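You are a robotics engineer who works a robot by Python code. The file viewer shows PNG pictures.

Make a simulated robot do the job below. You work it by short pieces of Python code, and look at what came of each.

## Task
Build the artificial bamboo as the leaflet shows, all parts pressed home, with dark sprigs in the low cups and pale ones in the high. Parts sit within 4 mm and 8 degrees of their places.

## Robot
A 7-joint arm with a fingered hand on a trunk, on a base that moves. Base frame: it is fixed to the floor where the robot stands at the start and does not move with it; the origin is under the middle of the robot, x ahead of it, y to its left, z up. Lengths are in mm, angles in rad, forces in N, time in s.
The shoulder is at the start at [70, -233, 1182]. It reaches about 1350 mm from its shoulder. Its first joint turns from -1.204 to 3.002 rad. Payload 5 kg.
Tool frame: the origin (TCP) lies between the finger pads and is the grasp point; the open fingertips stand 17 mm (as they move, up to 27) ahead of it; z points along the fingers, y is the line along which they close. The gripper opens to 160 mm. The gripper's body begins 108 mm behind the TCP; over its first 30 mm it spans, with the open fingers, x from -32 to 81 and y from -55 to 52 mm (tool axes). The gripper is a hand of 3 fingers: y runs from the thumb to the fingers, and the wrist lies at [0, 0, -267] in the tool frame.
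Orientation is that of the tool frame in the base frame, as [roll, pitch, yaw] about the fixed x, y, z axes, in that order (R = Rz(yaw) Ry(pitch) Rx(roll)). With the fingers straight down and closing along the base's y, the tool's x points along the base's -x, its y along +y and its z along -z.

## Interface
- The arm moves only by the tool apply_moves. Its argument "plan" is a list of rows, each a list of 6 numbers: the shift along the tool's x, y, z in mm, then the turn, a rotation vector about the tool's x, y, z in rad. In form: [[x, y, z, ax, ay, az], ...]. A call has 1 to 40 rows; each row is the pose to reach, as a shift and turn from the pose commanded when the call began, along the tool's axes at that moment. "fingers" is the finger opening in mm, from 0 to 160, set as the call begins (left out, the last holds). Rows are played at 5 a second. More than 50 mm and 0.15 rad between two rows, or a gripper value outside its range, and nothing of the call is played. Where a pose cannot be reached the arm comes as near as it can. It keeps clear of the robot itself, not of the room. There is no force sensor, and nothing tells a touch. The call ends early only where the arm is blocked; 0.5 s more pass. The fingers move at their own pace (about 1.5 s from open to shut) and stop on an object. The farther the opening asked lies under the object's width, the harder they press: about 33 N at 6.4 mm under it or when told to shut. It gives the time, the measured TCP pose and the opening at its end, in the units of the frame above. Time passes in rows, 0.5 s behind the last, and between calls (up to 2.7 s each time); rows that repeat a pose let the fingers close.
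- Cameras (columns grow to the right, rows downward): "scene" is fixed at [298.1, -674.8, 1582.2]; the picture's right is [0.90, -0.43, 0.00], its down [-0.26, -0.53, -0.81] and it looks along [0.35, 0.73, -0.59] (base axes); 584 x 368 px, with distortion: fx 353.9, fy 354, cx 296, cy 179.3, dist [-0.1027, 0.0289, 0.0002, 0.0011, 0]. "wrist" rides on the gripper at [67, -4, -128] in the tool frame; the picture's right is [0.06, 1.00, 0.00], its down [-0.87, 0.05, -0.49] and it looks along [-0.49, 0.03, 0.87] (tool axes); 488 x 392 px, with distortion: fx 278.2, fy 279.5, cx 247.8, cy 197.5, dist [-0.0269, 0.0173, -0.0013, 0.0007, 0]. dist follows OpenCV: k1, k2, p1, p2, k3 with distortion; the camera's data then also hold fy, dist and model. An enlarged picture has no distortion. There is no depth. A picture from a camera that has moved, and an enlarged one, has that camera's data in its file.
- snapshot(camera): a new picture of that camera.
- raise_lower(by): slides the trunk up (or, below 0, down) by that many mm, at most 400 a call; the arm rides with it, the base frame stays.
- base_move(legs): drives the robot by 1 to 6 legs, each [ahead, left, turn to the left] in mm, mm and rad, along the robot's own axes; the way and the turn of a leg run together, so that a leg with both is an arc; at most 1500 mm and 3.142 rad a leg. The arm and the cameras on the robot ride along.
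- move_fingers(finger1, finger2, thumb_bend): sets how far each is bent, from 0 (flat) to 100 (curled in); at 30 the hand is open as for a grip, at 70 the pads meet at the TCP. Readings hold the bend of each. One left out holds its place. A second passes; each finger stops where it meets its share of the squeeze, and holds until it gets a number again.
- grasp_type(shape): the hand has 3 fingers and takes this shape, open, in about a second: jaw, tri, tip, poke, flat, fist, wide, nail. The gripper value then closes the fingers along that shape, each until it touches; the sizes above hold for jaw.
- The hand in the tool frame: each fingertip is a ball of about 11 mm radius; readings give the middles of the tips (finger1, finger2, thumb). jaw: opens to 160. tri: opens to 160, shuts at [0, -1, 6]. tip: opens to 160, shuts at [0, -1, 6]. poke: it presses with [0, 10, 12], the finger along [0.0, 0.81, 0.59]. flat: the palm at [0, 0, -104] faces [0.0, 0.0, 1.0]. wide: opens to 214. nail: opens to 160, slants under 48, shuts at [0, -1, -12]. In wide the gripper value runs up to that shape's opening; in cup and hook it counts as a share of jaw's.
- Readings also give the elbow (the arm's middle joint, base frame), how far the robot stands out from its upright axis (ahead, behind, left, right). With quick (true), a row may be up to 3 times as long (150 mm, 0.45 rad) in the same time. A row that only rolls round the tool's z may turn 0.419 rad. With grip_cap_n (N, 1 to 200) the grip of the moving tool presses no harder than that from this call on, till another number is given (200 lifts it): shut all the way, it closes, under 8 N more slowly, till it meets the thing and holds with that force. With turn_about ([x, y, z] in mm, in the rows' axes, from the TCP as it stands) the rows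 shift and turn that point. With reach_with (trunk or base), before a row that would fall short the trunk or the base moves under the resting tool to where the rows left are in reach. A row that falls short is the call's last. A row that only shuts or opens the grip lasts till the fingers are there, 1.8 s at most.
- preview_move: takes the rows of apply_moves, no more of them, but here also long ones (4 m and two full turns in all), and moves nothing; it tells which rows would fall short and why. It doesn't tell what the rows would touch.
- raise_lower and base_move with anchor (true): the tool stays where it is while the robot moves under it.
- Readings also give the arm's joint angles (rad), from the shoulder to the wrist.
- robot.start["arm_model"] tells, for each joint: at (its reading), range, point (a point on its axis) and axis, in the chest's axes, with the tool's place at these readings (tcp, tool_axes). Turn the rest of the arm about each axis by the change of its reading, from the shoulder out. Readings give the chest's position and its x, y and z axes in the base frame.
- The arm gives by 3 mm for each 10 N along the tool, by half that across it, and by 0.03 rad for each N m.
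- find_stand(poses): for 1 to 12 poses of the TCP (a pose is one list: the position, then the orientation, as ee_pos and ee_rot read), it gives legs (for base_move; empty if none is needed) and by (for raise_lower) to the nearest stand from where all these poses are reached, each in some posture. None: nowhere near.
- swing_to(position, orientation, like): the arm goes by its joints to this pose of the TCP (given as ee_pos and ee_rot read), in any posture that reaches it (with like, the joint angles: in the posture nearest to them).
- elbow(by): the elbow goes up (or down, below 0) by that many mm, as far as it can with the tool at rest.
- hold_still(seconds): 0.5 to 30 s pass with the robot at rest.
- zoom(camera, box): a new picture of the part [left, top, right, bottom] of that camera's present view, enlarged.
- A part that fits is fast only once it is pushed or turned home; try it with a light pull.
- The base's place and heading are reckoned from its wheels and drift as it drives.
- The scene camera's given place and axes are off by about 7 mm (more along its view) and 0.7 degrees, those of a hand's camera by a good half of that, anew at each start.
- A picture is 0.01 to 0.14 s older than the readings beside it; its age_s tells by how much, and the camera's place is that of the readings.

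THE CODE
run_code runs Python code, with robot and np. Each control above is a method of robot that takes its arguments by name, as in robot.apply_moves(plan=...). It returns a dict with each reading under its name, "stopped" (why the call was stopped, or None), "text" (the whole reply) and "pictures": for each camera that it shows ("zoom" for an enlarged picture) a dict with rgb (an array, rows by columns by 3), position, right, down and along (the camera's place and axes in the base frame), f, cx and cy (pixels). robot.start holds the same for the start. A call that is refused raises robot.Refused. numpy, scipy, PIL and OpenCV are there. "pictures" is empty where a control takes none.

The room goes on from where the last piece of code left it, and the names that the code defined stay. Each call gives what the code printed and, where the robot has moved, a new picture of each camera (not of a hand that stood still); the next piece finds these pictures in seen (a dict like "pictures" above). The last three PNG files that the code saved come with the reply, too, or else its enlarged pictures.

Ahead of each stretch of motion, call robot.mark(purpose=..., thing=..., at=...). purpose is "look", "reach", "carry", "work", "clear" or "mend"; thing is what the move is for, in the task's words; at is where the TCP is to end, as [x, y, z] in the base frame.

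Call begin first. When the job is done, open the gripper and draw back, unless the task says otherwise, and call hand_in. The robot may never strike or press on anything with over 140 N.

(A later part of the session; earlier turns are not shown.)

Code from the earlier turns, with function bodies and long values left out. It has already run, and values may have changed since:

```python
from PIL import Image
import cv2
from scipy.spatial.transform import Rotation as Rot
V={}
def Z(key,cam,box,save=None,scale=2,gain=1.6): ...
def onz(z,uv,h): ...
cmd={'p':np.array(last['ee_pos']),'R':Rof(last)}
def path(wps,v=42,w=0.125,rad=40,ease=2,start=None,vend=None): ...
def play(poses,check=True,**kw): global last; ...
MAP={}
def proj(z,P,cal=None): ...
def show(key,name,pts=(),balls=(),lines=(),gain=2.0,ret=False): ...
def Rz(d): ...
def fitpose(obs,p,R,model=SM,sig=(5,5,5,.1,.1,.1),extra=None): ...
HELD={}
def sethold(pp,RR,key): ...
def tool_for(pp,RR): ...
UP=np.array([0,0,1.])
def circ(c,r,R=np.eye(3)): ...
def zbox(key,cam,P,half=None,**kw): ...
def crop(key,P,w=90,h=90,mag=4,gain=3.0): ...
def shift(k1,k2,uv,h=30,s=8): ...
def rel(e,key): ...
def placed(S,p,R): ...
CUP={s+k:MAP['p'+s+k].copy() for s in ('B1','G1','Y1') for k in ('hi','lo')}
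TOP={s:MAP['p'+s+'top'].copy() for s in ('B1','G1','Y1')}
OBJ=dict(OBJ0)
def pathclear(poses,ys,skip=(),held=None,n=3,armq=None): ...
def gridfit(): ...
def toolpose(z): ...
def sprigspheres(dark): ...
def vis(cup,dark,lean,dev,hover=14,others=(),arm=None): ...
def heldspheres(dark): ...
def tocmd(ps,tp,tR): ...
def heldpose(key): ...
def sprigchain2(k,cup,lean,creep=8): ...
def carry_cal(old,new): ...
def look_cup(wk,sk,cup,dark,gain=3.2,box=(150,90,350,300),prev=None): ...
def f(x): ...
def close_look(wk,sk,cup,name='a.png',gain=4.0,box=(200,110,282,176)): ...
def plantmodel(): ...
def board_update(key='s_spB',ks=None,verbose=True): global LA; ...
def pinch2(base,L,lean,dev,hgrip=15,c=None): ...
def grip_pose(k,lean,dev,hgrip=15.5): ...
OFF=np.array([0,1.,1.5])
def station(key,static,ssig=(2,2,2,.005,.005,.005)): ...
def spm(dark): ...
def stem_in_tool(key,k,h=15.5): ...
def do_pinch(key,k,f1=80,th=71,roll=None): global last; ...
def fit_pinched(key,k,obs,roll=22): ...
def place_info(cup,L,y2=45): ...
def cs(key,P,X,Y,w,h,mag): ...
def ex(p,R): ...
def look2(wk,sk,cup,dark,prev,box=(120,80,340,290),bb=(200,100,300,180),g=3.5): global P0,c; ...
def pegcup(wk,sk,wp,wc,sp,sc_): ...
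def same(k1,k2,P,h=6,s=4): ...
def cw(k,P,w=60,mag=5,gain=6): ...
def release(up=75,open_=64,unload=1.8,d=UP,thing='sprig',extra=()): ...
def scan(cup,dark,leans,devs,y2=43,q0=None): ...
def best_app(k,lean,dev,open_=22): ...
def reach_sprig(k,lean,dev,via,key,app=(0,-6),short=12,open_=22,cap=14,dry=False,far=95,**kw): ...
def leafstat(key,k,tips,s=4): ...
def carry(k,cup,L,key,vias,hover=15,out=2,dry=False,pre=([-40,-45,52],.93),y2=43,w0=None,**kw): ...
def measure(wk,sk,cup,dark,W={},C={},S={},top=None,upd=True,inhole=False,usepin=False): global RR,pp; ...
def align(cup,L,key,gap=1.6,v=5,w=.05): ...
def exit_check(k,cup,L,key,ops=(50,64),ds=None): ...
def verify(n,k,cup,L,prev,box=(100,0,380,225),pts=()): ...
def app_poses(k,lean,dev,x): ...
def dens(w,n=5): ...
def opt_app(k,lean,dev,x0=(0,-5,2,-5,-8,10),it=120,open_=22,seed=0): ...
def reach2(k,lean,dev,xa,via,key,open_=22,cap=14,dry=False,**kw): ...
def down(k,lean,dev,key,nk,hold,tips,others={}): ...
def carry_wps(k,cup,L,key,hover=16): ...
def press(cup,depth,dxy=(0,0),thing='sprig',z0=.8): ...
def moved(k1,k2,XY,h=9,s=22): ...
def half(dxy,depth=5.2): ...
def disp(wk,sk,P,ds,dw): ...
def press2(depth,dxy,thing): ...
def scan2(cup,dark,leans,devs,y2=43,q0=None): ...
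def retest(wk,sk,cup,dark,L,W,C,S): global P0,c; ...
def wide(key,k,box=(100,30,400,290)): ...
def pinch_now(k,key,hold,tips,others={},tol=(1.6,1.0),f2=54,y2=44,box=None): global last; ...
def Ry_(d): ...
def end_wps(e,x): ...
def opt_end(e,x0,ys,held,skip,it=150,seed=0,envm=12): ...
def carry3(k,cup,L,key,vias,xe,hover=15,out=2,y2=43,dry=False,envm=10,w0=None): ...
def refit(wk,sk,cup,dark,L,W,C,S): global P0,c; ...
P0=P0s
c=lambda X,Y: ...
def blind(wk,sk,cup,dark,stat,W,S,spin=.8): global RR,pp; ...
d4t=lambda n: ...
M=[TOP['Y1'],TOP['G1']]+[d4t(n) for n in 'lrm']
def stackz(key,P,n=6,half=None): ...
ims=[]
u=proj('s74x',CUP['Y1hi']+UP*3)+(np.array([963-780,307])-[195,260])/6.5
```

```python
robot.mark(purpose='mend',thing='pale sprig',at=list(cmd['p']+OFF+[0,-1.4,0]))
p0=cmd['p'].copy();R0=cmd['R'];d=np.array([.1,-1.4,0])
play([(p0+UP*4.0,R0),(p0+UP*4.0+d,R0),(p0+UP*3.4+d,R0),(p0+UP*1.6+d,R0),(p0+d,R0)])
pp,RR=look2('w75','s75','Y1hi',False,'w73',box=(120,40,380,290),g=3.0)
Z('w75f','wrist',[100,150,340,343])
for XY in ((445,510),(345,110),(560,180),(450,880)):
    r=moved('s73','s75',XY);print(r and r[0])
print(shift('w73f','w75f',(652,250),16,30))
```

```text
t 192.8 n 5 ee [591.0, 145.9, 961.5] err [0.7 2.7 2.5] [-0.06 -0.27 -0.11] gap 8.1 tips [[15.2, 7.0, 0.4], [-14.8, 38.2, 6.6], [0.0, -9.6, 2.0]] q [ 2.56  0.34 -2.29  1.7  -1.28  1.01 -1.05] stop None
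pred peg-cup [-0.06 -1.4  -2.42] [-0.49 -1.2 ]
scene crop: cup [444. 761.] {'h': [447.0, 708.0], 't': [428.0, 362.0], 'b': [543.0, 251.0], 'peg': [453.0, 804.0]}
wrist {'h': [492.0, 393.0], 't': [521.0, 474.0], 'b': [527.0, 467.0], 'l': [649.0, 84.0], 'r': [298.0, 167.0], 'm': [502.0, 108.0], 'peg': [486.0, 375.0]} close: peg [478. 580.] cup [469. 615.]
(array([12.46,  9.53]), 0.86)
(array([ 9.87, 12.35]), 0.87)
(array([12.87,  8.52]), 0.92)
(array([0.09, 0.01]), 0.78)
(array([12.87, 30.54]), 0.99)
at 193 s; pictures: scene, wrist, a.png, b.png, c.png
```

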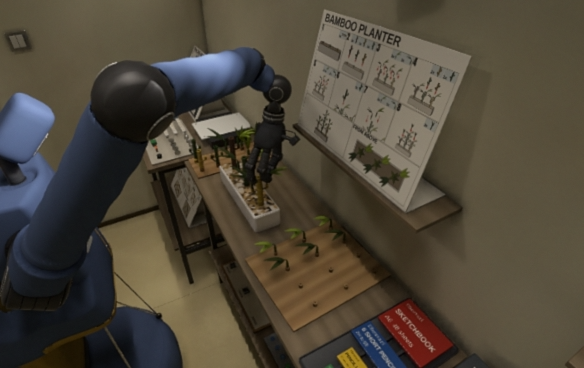

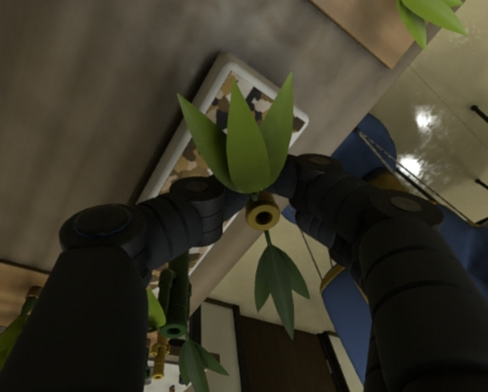

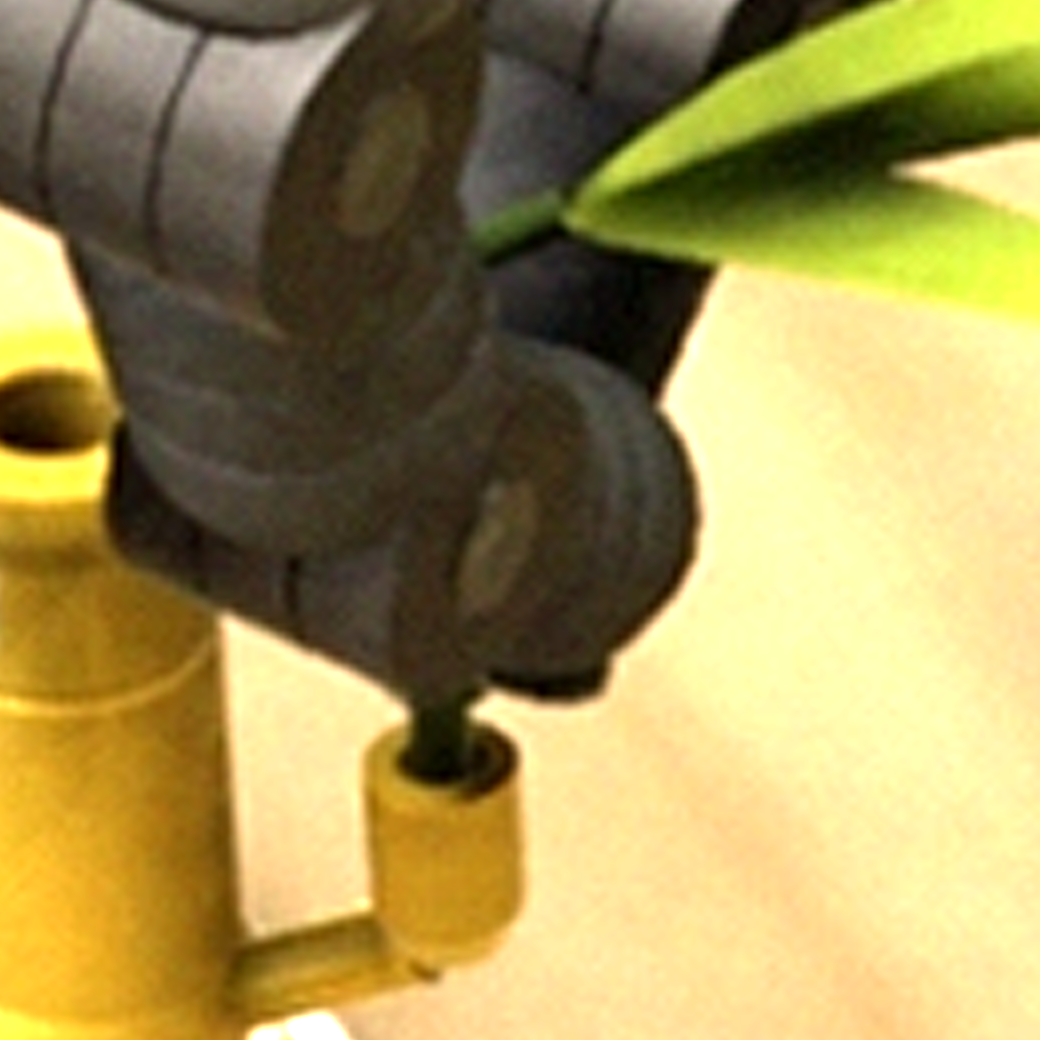

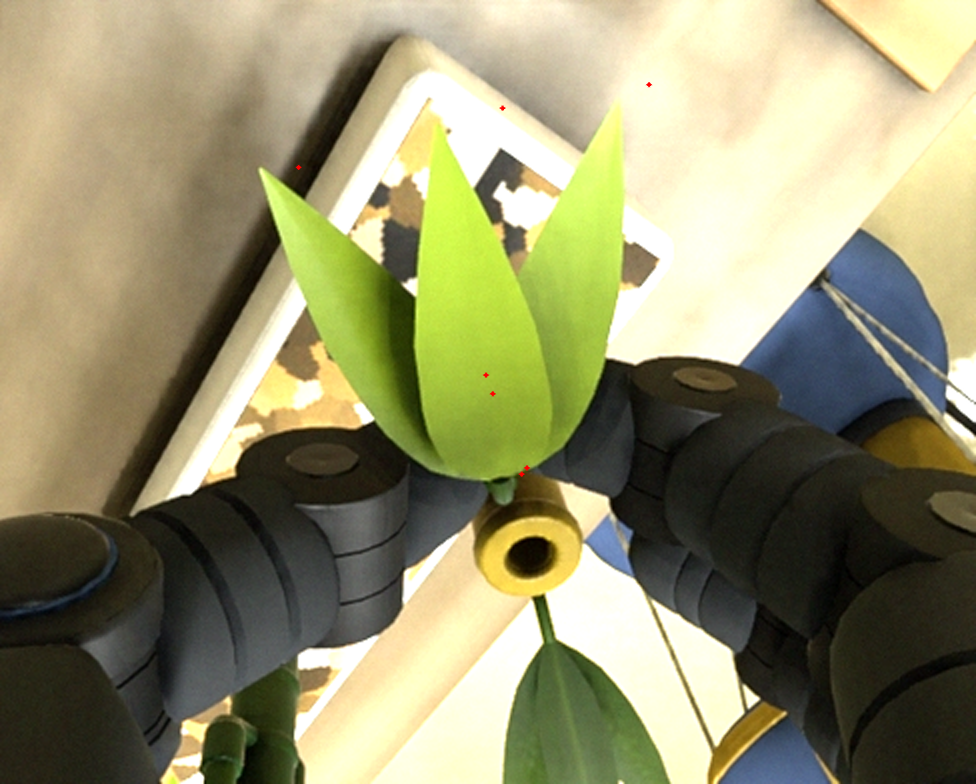

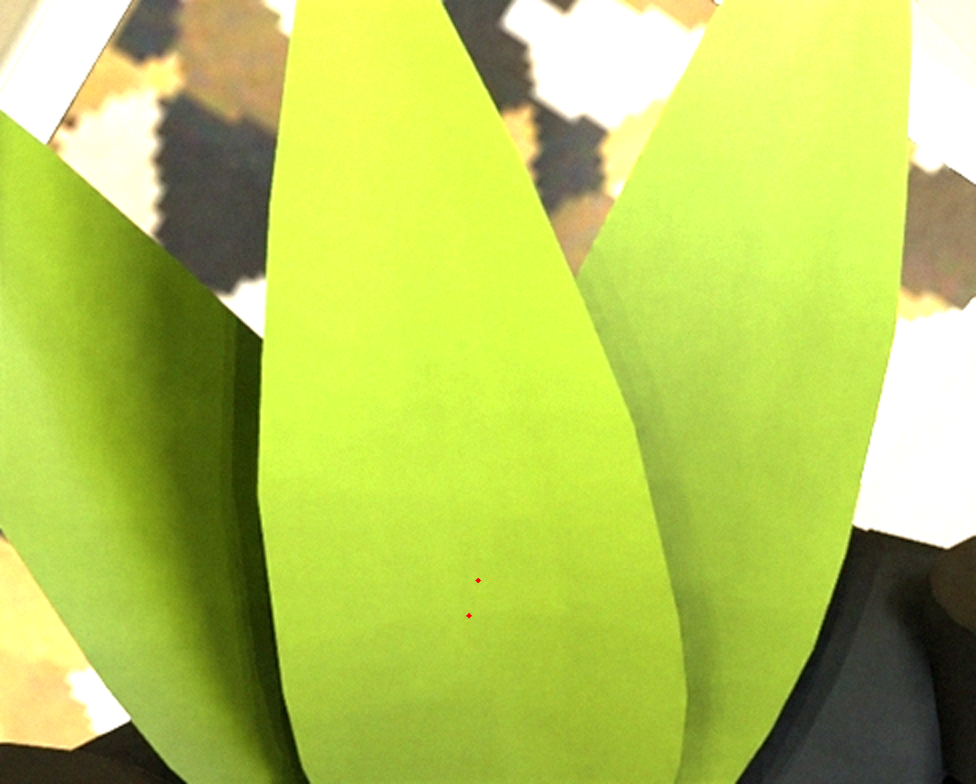

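```python
stackz('s75x',CUP['Y1hi']+UP*20,n=4)
def cupzoom(keys,cup,name='a.png',lvl=90):
    ims=[]
    for k in keys:
        im=crop(k,CUP[cup]+UP*3,w=30,h=40,mag=13,gain=1).astype(np.float32)
        im=(255*(np.clip(im/lvl,0,1))**.55).astype(np.uint8).copy()
        u=(proj(k,np.array(circ(CUP[cup],4.7,np.eye(3))))-proj(k,CUP[cup]+UP*3))*6.5+[195,260];cv2.polylines(im,[u.astype(np.int32)],True,(0,255,255),1)
        ims.append(im)
    Image.fromarray(np.hstack(ims)).save(name)
cupzoom(('s73','s74x','s75x'),'Y1hi')
show('w75f','b.png',pts=M,gain=3);print(proj('w75f',np.array(M)).round())
```

```text
[[660. 273.]
 [298. 730.]
 [640. 654.]
 [847. 603.]
 [779. 766.]]
at 193 s; pictures: a.png, b.png
```

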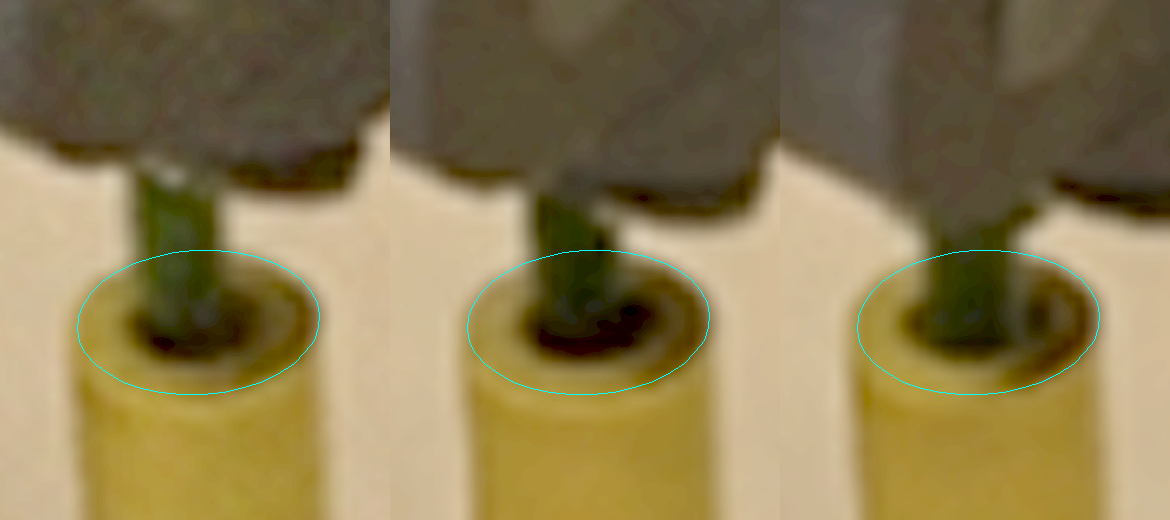

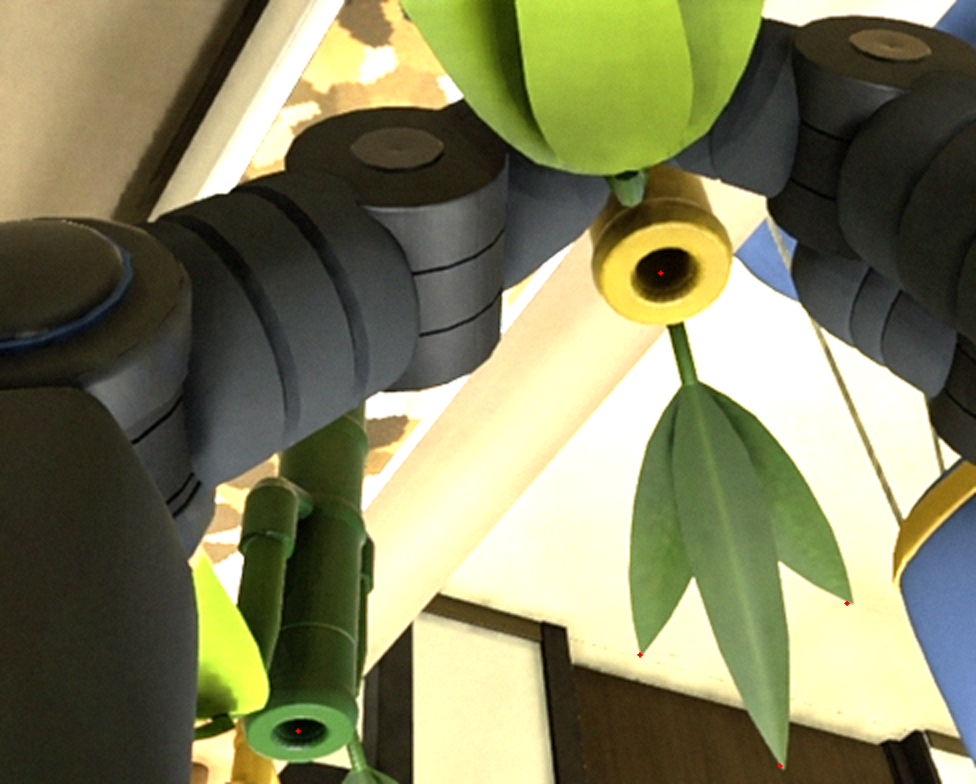

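```python
station('w75',[('w75f',TOP['Y1'],(665,274),1.5),('w75f',TOP['G1'],(300,732),3),('w75f',d4t('r'),(852,603),5),('w75f',d4t('l'),(642,656),5)],ssig=(1.5,1.5,1.5,.002,.002,.002))
obs=[('w75','l',(618,99),3),('w75','r',(259,166),3),('w75','m',(438,121),3),('s75','b',c(567,208),2)]
p0_,R0_=heldpose('w75')
pp,RR=fitpose(obs,p0_,R0_,spm(False),sig=(5,5,5,.3,.3,.4),extra=lambda p,R:np.r_[(p+R@[0,0,-6.5]-CUP['Y1hi']-[-.2,0,0])[:2]/.4]);sethold(pp,RR,'w75')
print('base-cup',pp-CUP['Y1hi'],HELD)
e=tool_for(CUP['Y1hi']+UP*(pp-CUP['Y1hi'])[2],Rz(319));pc,Rc=rel(e,'w75');print(pc-cmd['p'],np.degrees(Rot.from_matrix(Rc@cmd['R'].T).as_rotvec()))
place_info('Y1hi',319,y2=38)
print('grip offset',pp+RR[:,2]*15-CUP['Y1hi'])
```

```text
cam [-0.61  0.07  0.68] [0.02 0.02 0.01] [-0.0, -0.1, 0.2, 0.2, -0.3, 0.3, 0.2, 0.1]
fit [590.01 138.16 942.62] tilt [3.14 1.67] yaw -43.2 sd [0.32 0.34 0.59] [0.43 0.4  0.49] res [ 0.   0.3  1.2  0.6 -0.7 -0.6 -0.3 -0.2  0.8 -0.2]
base-cup [0.47 0.11 5.65] {'p': array([ 6.91,  0.71, 18.99]), 'R': array([[ 0.97, -0.23, -0.08],
       [-0.23, -0.97,  0.08],
       [-0.1 , -0.06, -0.99]])}
[-1.75 -0.71  0.14] [ 1.73 -3.11  2.21]
Y1hi (7, 348) [ 2.55  0.39 -2.26  1.75 -1.23  0.94 -1.02] 0.0 [(5.9, 'th', 'Y1'), (7.6, 'f1', 'Y1'), (9.8, 'f2', 'Y1'), (13.1, 'th', 'p5'), (21.8, 'cam', 'shelf')]
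grip offset [ 1.29  0.54 20.62]
at 193 s; pictures: none, as the robot has not moved
```

```python
robot.mark(purpose='work',thing='pale sprig',at=list(e[0]-UP*7))
play([(pc-UP*.8,Rc),(pc-UP*2.4,Rc),(pc-UP*4.2,Rc)])
pp,RR=look2('w76','s76','Y1hi',False,'w75',box=(120,40,380,290),g=3.0)
Z('w76f','wrist',[100,150,340,343]);show('w76f','c.png',pts=M,gain=3);print(proj('w76f',np.array(M)).round())
print(moved('s73','s76',(450,900),h=6,s=4))
```

```text
t 193.6 n 3 ee [588.2, 143.8, 957.6] err [-0.3  1.3  2.7] [ 0.12 -0.16 -0.23] gap 8.0 tips [[15.2, 7.0, 0.4], [-14.8, 38.2, 6.6], [0.0, -9.6, 2.0]] q [ 2.56  0.39 -2.25  1.75 -1.24  0.95 -1.02] stop None
pred peg-cup [ 0.7   0.1  -4.97] [ 0.25 -0.02]
scene crop: cup [443. 762.] {'h': [451.0, 725.0], 't': [434.0, 373.0], 'b': [551.0, 258.0], 'peg': [456.0, 821.0]}
wrist {'h': [488.0, 400.0], 't': [503.0, 483.0], 'b': [502.0, 478.0], 'l': [618.0, 100.0], 'r': [263.0, 168.0], 'm': [436.0, 119.0], 'peg': [485.0, 381.0]} close: peg [476. 600.] cup [493. 644.]
[[656. 292.]
 [264. 730.]
 [616. 679.]
 [831. 642.]
 [749. 805.]]
None
at 194 s; pictures: scene, wrist, a.png, b.png, c.png
```

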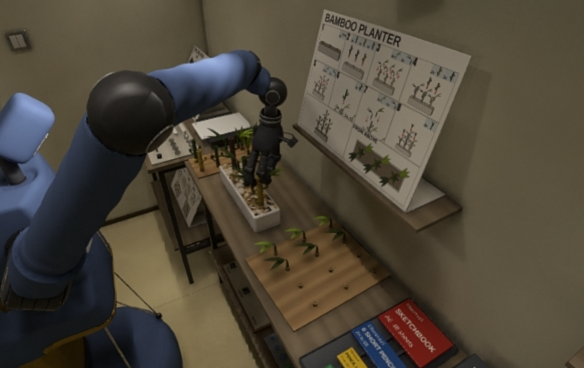

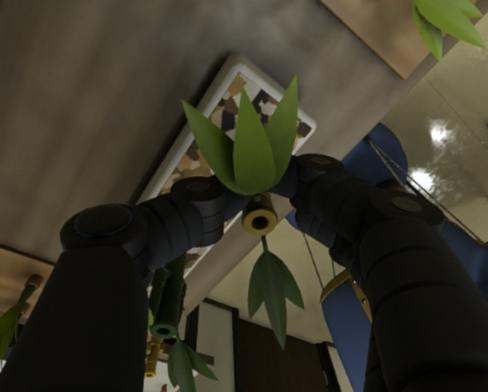

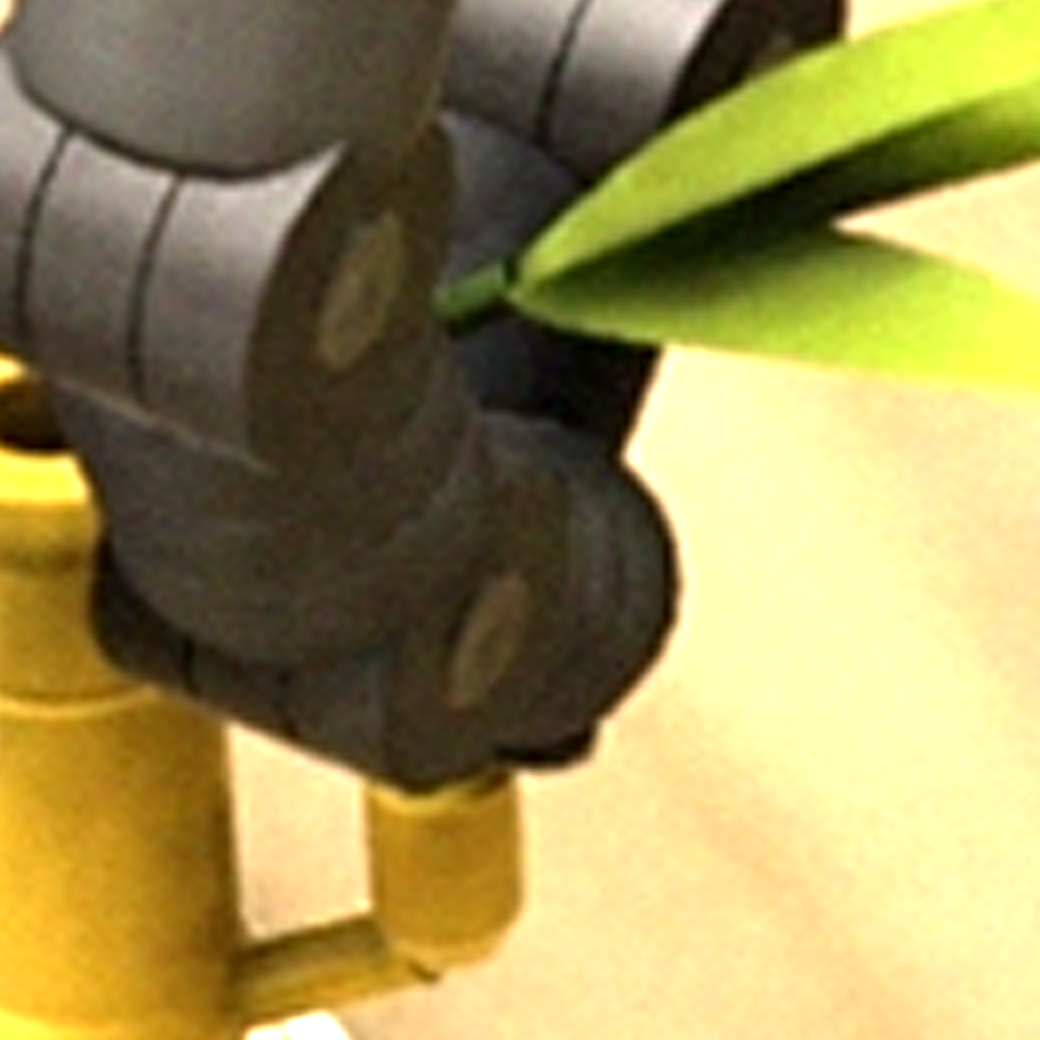

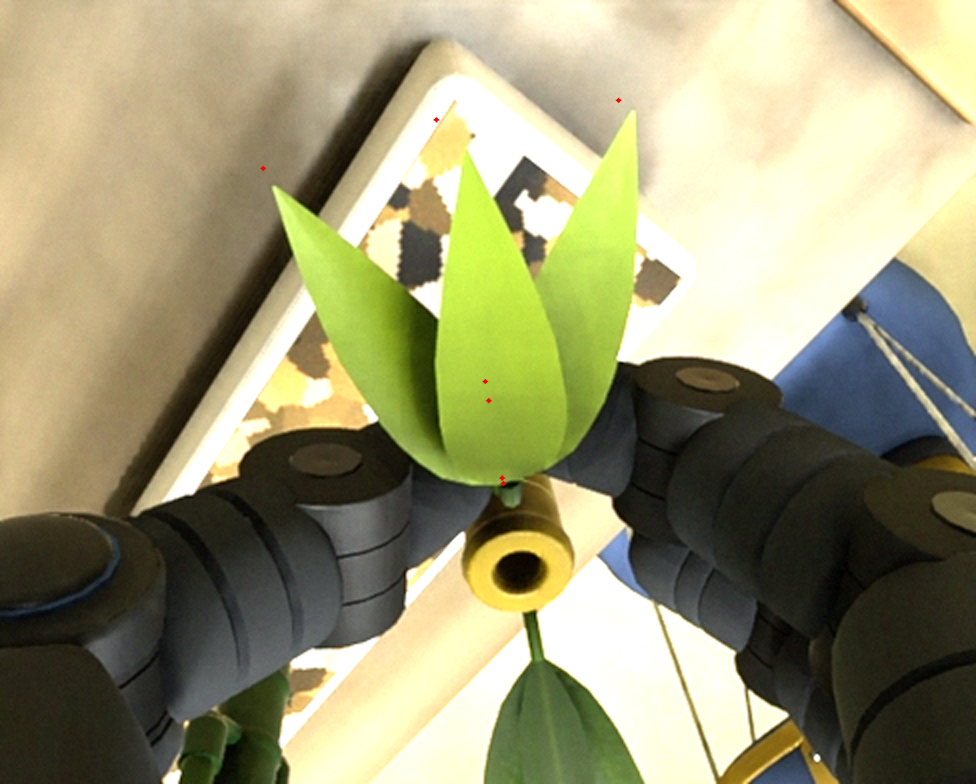

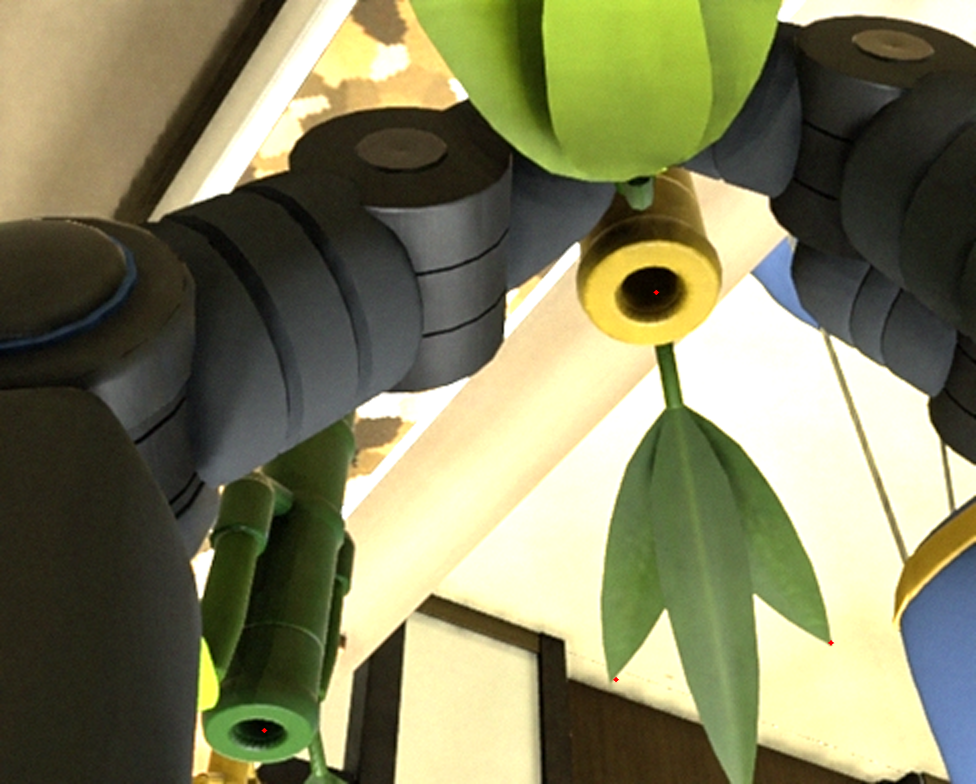

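```python
def inhole(wk,sk,cup,dark,stat,W,S,off=(0,0,0)):
    global pp,RR
    station(wk,stat,ssig=(1.5,1.5,1.5,.002,.002,.002))
    obs=[(wk,n,W[n],3) for n in W]+[(sk,n,c(*S[n]),{'t':1,'b':2}.get(n,4)) for n in S]
    p0_,R0_=heldpose(wk)
    pp,RR=fitpose(obs,p0_,R0_,spm(dark),sig=(5,5,5,.3,.3,.4),extra=lambda p,R:(p+R@[0,0,-4.5]-CUP[cup]-off)[:2]/.4);sethold(pp,RR,wk)
    print('base-cup',pp-CUP[cup],'grip offset',pp+RR[:,2]*15-CUP[cup])
inhole('w76','s76','Y1hi',False,[('w76f',TOP['Y1'],(650,294),1.5),('w76f',TOP['G1'],(258,732),3),('w76f',d4t('r'),(831,644),5),('w76f',d4t('l'),(611,682),5)],dict(l=(634,109),r=(272,185),m=(467,147)),dict(b=(513,283)))
for k in ('s62','s69'):
    cup='B1hi' if k=='s62' else 'G1hi'
    print(k,proj(k,CUP[cup]-UP*.8+Rz(318)@spm(False)['b']))
print((proj('s76',CUP['Y1hi']-UP*.8+Rz(319)@spm(False)['b'])-proj('s76',P0))*4+520)
```

```text
cam [-1.29 -0.4   0.26] [0.   0.02 0.01] [0.2, -0.1, 0.2, 0.2, -0.9, 0.2, 0.1, -0.1]
fit [589.53 137.78 939.07] tilt [-2.3  -0.78] yaw -40.2 sd [0.33 0.34 0.59] [0.43 0.39 0.49] res [-0.8  0.7  1.5  0.8 -0.3 -0.7  0.9 -0.5  0.4 -0.5]
base-cup [-0.01 -0.27  2.1 ] grip offset [-0.61 -0.47 17.09]
s62 [610.72 329.1 ]
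s69 [612.38 327.37]
[539.73 308.02]
at 194 s; pictures: none, as the robot has not moved
```

```python
press2(5.4,(.7,.4),'pale sprig')
pp,RR=look2('w77','s77','Y1hi',False,'w76',box=(120,40,380,290),g=3.0)
Z('w77f','wrist',[100,150,340,343]);show('w77f','c.png',pts=M,gain=3);print(proj('w77f',np.array(M)).round())
for XY in ((490,640),(360,285),(560,280)):
    r=moved('s76','s77',XY);print(r and r[0])
print(shift('w76f','w77f',(650,300),16,30))
```

```text
t 194.7 n 3 ee [588.8, 142.4, 955.1] err [-0.4 -0.5  5.6] [-0.04 -0.13 -0.22] gap 9.1 tips [[14.5, 7.0, -0.3], [-14.8, 38.2, 6.6], [0.1, -12.2, 4.8]] q [ 2.56  0.39 -2.25  1.76 -1.24  0.94 -1.01] stop None
pred peg-cup [ 1.09  0.03 -9.87] [-2.45 -0.85]
scene crop: cup [443. 765.] {'h': [456.0, 791.0], 't': [422.0, 451.0], 'b': [532.0, 336.0], 'peg': [466.0, 885.0]}
wrist {'h': [488.0, 401.0], 't': [510.0, 486.0], 'b': [512.0, 482.0], 'l': [632.0, 111.0], 'r': [277.0, 187.0], 'm': [466.0, 145.0], 'peg': [483.0, 381.0]} close: peg [470. 600.] cup [498. 688.]
[[659. 316.]
 [260. 757.]
 [618. 705.]
 [837. 668.]
 [755. 836.]]
(array([4.07, 9.66]), 0.89)
(array([ 3.91, 10.17]), 0.96)
(array([8.49, 4.58]), 0.97)
(array([ 4.17, 18.53]), 0.99)
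at 195 s; pictures: scene, wrist, a.png, b.png, c.png
```

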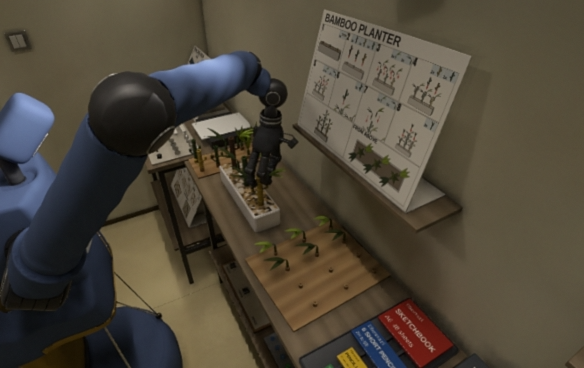

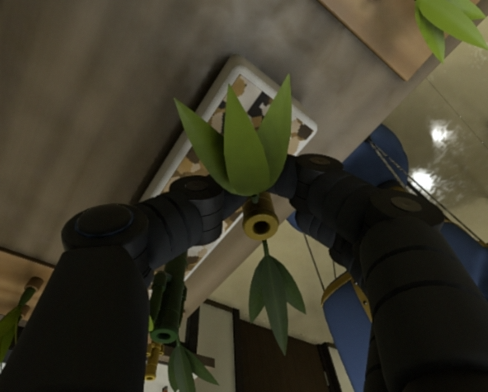

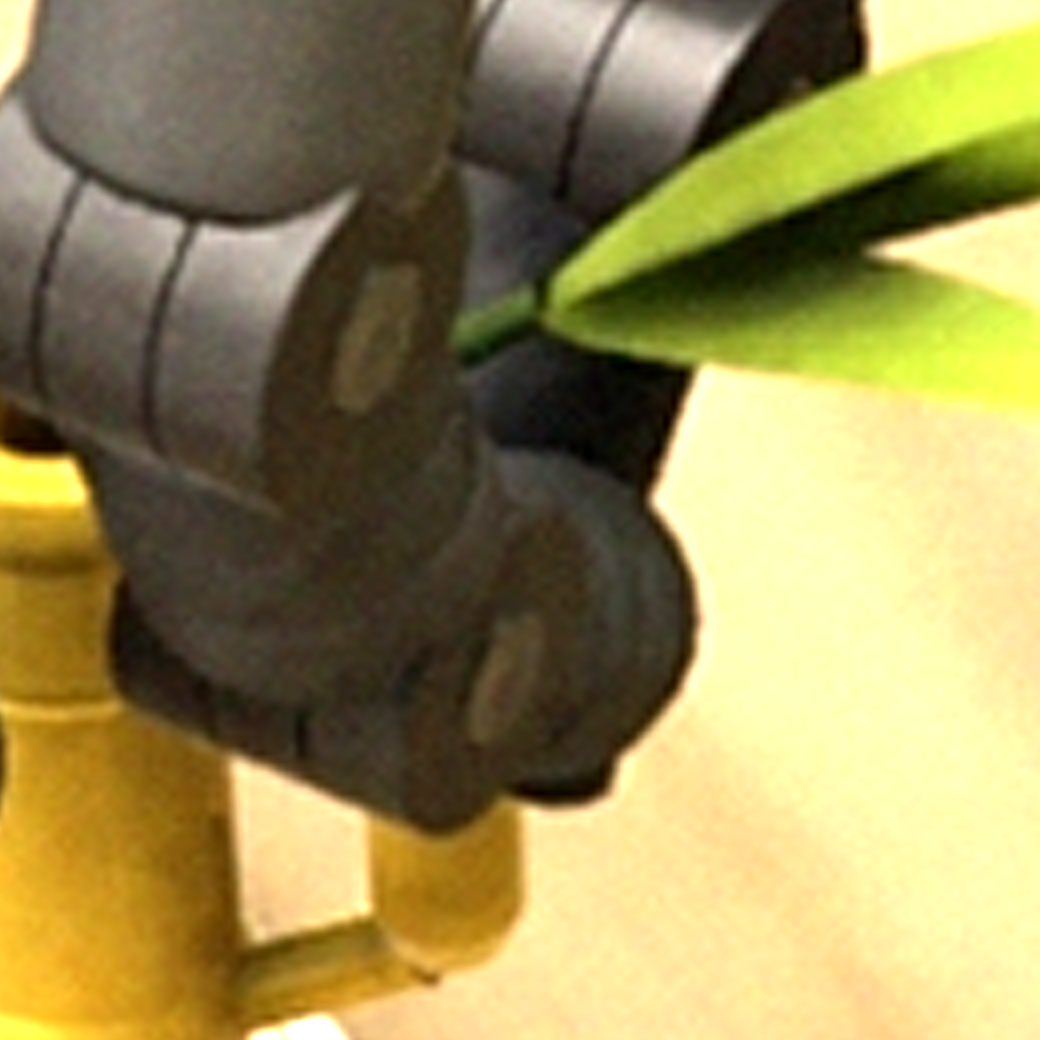

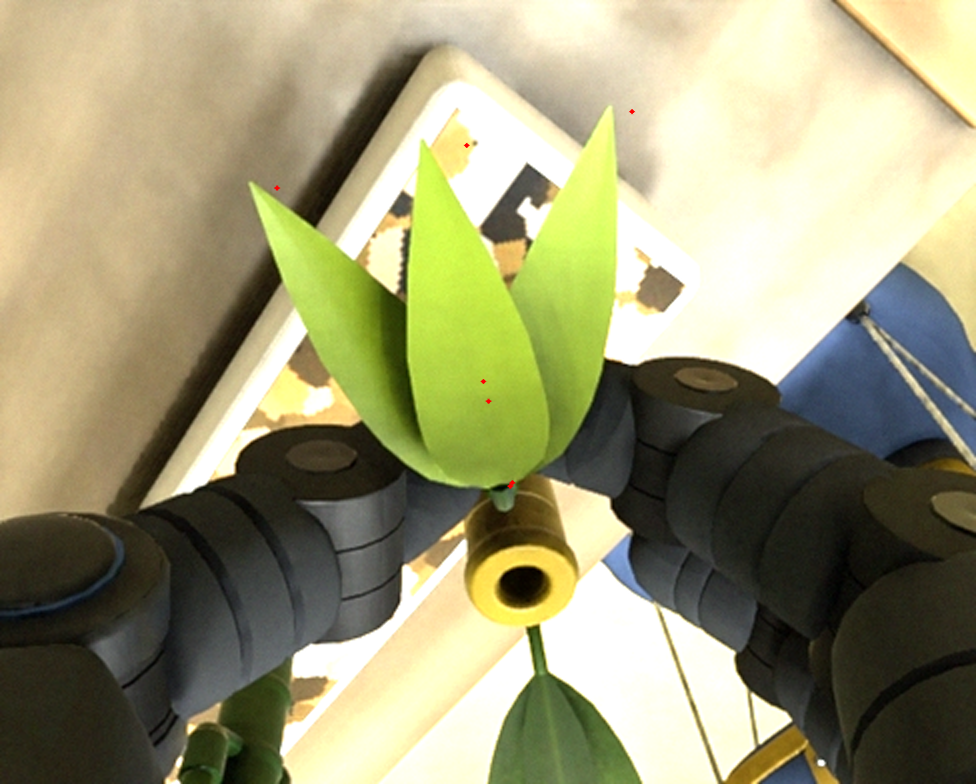

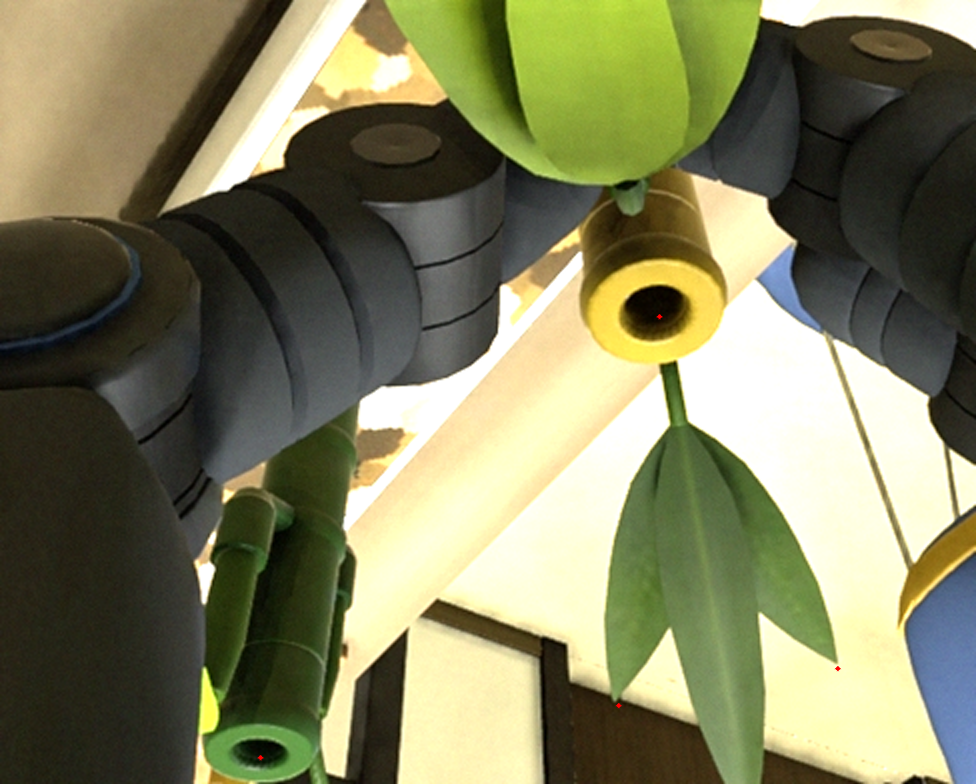

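```python
inhole('w77','s77','Y1hi',False,[('w77f',TOP['Y1'],(654,312),1.5),('w77f',TOP['G1'],(258,754),3),('w77f',d4t('r'),(836,662),5),('w77f',d4t('l'),(615,702),5)],dict(l=(610,104),r=(249,181),m=(421,139)),dict(b=(543,308)))
print((proj('s77',CUP['Y1hi']-UP*.8+Rz(319)@spm(False)['b'])-proj('s77',P0))*4+520)
exit_check('p4','Y1hi',319,'w77',ops=(56,64),ds=(UP,UP+[-.3,0,0],UP+[-.3,.2,0],UP+[-.5,0,0]))
```

```text
cam [-1.83 -0.59  0.9 ] [-0.01  0.03 -0.01] [0.3, 0.1, -0.2, -0.2, -0.5, 0.4, 0.0, -0.1]
fit [589.77 137.81 936.4 ] tilt [-0.24  0.18] yaw -39.8 sd [0.33 0.34 0.59] [0.43 0.39 0.49] res [-0.5  0.9  0.8  0.7 -0.1 -0.9 -0.1 -0.2  0.6 -0.6]
base-cup [ 0.23 -0.24 -0.57] grip offset [ 0.17 -0.19 14.43]
[539.57 310.64]
56 [0. 0. 1.] [(0.6, 'cam', 'shelf'), (10.9, 'f2', 'Y1'), (13.6, 'cam', 'leaflet')]
56 [-0.3  0.   1. ] [(10.6, 'cam', 'shelf'), (10.9, 'f2', 'Y1'), (12.0, 'th', 'p5')]
56 [-0.3  0.2  1. ] [(8.2, 'th', 'p5'), (10.3, 'cam', 'shelf'), (10.9, 'f2', 'Y1')]
56 [-0.5  0.   1. ] [(10.5, 'th', 'p5'), (10.9, 'f2', 'Y1'), (15.4, 'cam', 'shelf')]
64 [0. 0. 1.] [(0.6, 'cam', 'shelf'), (13.6, 'cam', 'leaflet'), (14.5, 'th', 'p5')]
64 [-0.3  0.   1. ] [(10.6, 'cam', 'shelf'), (12.0, 'th', 'p5'), (14.8, 'f2', 'Y1')]
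64 [-0.3  0.2  1. ] [(7.7, 'th', 'p5'), (10.3, 'cam', 'shelf'), (14.8, 'f2', 'Y1')]
64 [-0.5  0.   1. ] [(10.3, 'th', 'p5'), (14.8, 'f2', 'Y1'), (15.4, 'cam', 'shelf')]
at 195 s; pictures: none, as the robot has not moved
```

```python
tp,tR=toolpose('w77')
Wx=[(tp+[-5,-2,22],Ry_(-3)@tR,16),(tp+[-26,-8,78],Ry_(-7)@tR,35)]
cl=pathclear(path(Wx,start=(tp,tR),v=8,w=.03,ease=3),(43,43,-44),n=5);print(cl)
def release2(Wx,tp,tR,open_=64,unload=2.0,thing='sprig'):
    robot.mark(purpose='clear',thing=thing,at=list(Wx[-1][0]))
    play([(cmd['p']+UP*unload,cmd['R'])],grip_cap_n=3)
    ps=tocmd(path(Wx,start=(tp,tR)),tp,tR)
    play([(cmd['p'].copy(),cmd['R'])]+ps,fingers=open_)
if cl[0][0]>9:
    release2(Wx,tp,tR,thing='pale sprig')
    verify(78,'p4','Y1hi',320,'s73',pts=(TOP['Y1']-UP*45,TOP['Y1']-UP*75))
```

```text
[(13.1, 'th', 'p5'), (15.2, 'f2', 'Y1'), (15.3, 'cam', 'shelf'), (21.2, 'th', 'p4'), (25.4, 'palm', 'shelf')]
t 195.0 n 1 ee [589.3, 142.5, 955.1] err [ 0.1 -0.4  3.6] [ 0.06 -0.06 -0.22] gap 9.0 tips [[15.6, 6.5, 0.5], [-14.8, 38.2, 6.6], [0.2, -11.1, 5.4]] q [ 2.55  0.39 -2.25  1.75 -1.24  0.94 -1.01] stop None
t 198.5 n 7 ee [562.7, 135.9, 1031.0] err [-0.5  1.   1.5] [ 0.14 -0.34 -0.3 ] gap 64.6 tips [[14.6, 42.7, 6.0], [-14.7, 42.6, 5.8], [0.4, -43.2, 4.8]] q [ 2.68  0.43 -2.22  1.8  -1.27  0.93 -1.  ] stop None
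(array([ 2.64, -0.23]), 0.95)
(array([ 1.2 , -0.02]), 0.94)
at 199 s; pictures: scene, wrist, a.png, b.png
```

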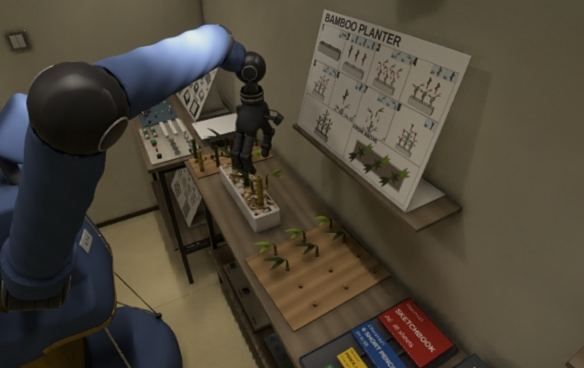

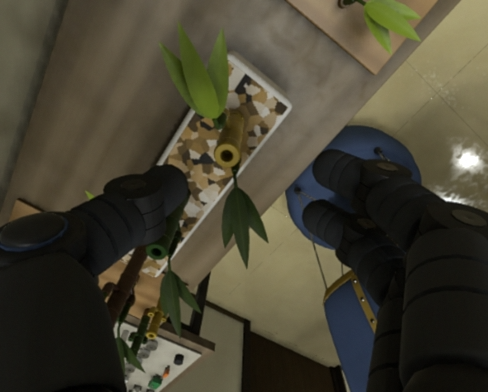

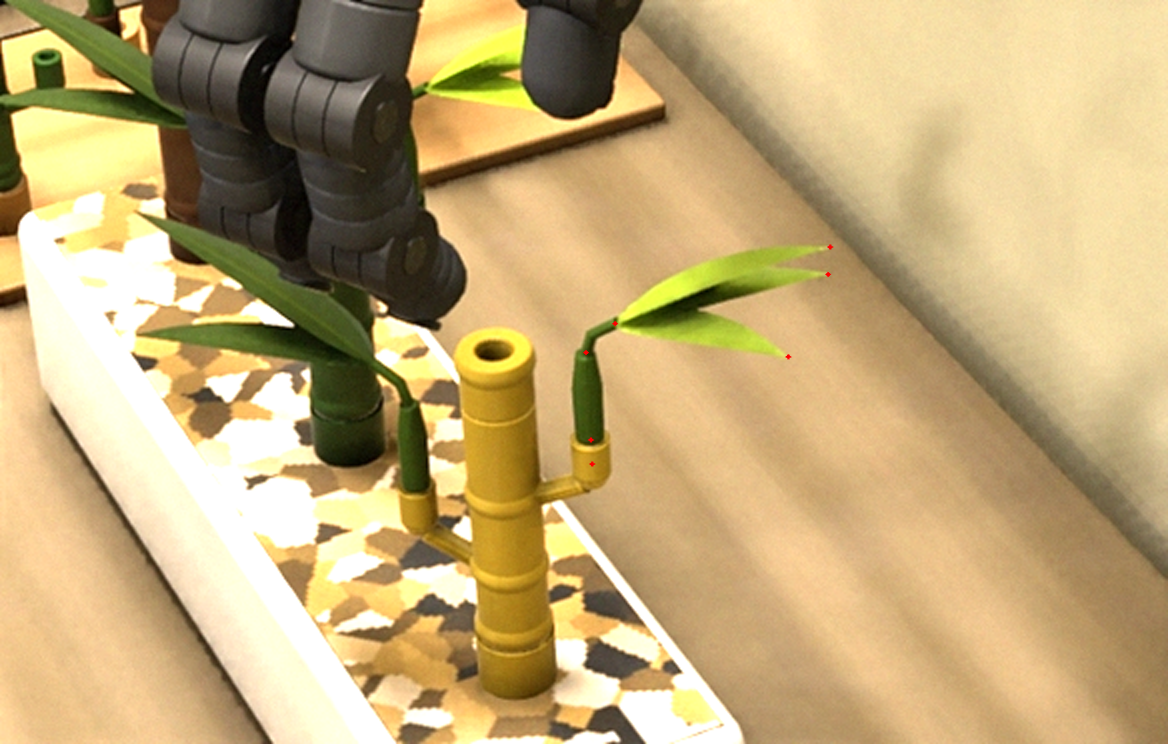

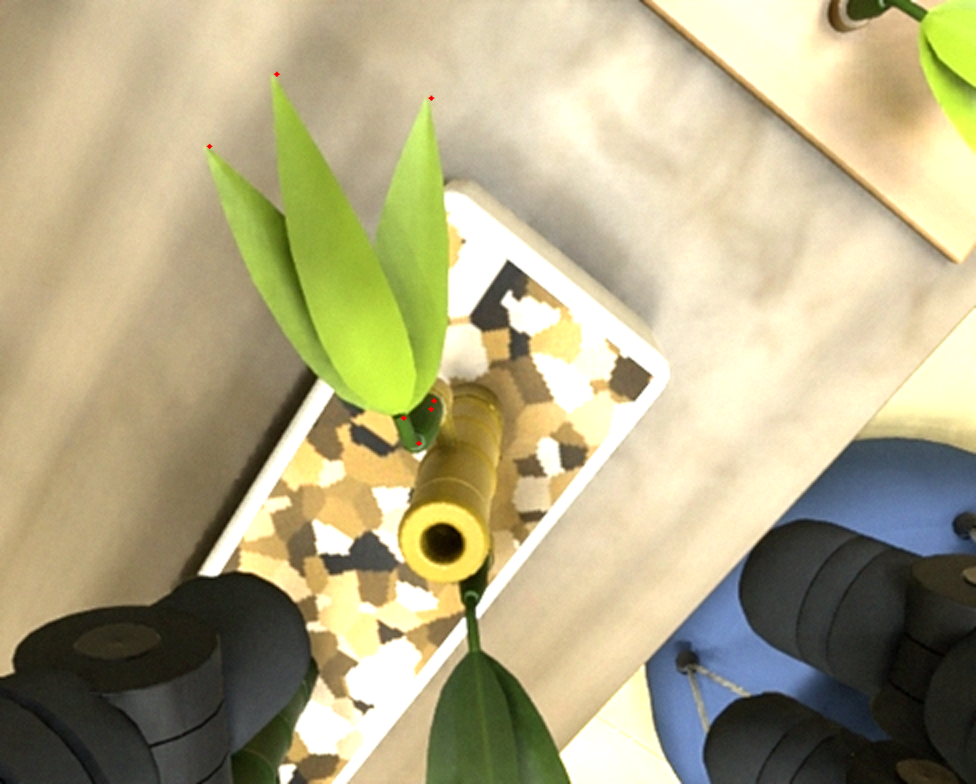

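```python
print(proj('s78',TOP['Y1']),proj('s78',CUP['Y1hi']),proj('s78',CUP['Y1lo']))
OBJ['p4']=placed(sprigspheres(False)[3:],CUP['Y1hi']-UP*.8,Rz(320))
Z('lf1','scene',[372,58,462,130],save='a.png',gain=2.0)
Z('lf2','scene',[300,85,400,165],save='b.png',gain=2.0)
print({k:np.round(v,1).tolist() for k,v in MAP.items()})
```

```text
[493.73 350.3 ] [590.29 436.91] [415.15 484.74]
{'B1hi': [607.4, 582.7, 892.9], 'B1lo': [572.2, 615.2, 868.6], 'B1top': [589.8, 598.9, 915.8], 'C3t1': [750.1, 597.3, 893.9], 'C3t2': [737.7, 629.3, 894.4], 'C3t3': [704.9, 627.6, 892.8], 'C3t4': [723.0, 575.8, 894.0], 'G1hi': [611.3, 507.1, 878.8], 'G1lo': [575.8, 539.5, 854.8], 'G1top': [593.4, 523.2, 901.6], 'G2hi': [476.0, 576.9, 868.3], 'G2lo': [440.7, 609.2, 844.8], 'G2top': [458.4, 593.0, 891.1], 'G3hi': [545.4, 503.9, 858.2], 'G3lo': [509.8, 536.5, 834.8], 'G3top': [527.6, 520.2, 881.3], 'Y1hi': [541.8, 579.7, 872.7], 'Y1lo': [506.5, 612.1, 848.6], 'Y1top': [524.1, 595.9, 895.5], 'Y2hi': [479.4, 501.0, 860.8], 'Y2lo': [444.0, 533.3, 836.8], 'Y2top': [461.7, 517.3, 883.5], 'bc1': [436.6, 480.0, 787.9], 'bc2': [754.8, 494.8, 788.4], 'sB': [559.1, 383.8, 869.3], 'sG': [565.3, 269.4, 869.2], 'sY': [571.4, 154.6, 869.1], 'f1a': [595.3, 617.6, 971.4], 'f2a': [617.9, 597.6, 972.2], 'tha': [560.7, 556.3, 971.3], 'pB1hi': [576.9, 367.5, 956.9], 'pB1lo': [540.2, 398.1, 932.8], 'pB1top': [558.6, 383.0, 979.9], 'pG1hi': [582.8, 252.7, 943.1], 'pG1lo': [547.3, 284.9, 918.3], 'pG1top': [564.8, 269.0, 965.6], 'd2b': [650.8, -67.3, 837.4], 'd2h': [660.8, -65.7, 800.2], 'd2t': [659.6, -65.8, 827.0], 'd3b': [750.7, -56.6, 837.0], 'd3h': [760.3, -55.3, 799.6], 'd3l': [693.1, -43.3, 846.9], 'd3m': [692.3, -68.9, 866.1], 'd3r': [696.9, -82.7, 847.9], 'd3t': [759.3, -55.7, 827.0], 'p2b': [643.8, 0.3, 837.0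], 'p2h': [653.5, 1.9, 799.8], 'p2t': [652.5, 1.7, 827.3], 'p3b': [743.9, 11.7, 836.9], 'p3h': [752.7, 12.5, 800.2], 'p3l': [692.0, 23.7, 846.5], 'p3m': [698.0, -14.8, 845.3], 'p3r': [695.7, -12.2, 846.8], 'p3t': [751.7, 11.8, 827.3], 'p6b': [758.4, -124.9, 837.0], 'p6l': [706.0, -111.9, 846.6], 'p6r': [710.4, -147.5, 846.2], 'p6t': [766.4, -123.5, 827.2], 'pY1hi': [589.6, 138.3, 937.3], 'pY1lo': [552.8, 169.5, 912.4], 'pY1top': [570.8, 154.0, 960.2], 'd6h': [773.6, -190.5, 801.2], 'd6l': [706.4, -178.0, 848.1], 'd6m': [702.0, -198.6, 870.6], 'd6r': [711.1, -218.2, 847.7], 'p6h': [767.6, -123.0, 800.3], 'p6m': [701.7, -130.7, 867.2]}
at 199 s; pictures: a.png, b.png
```

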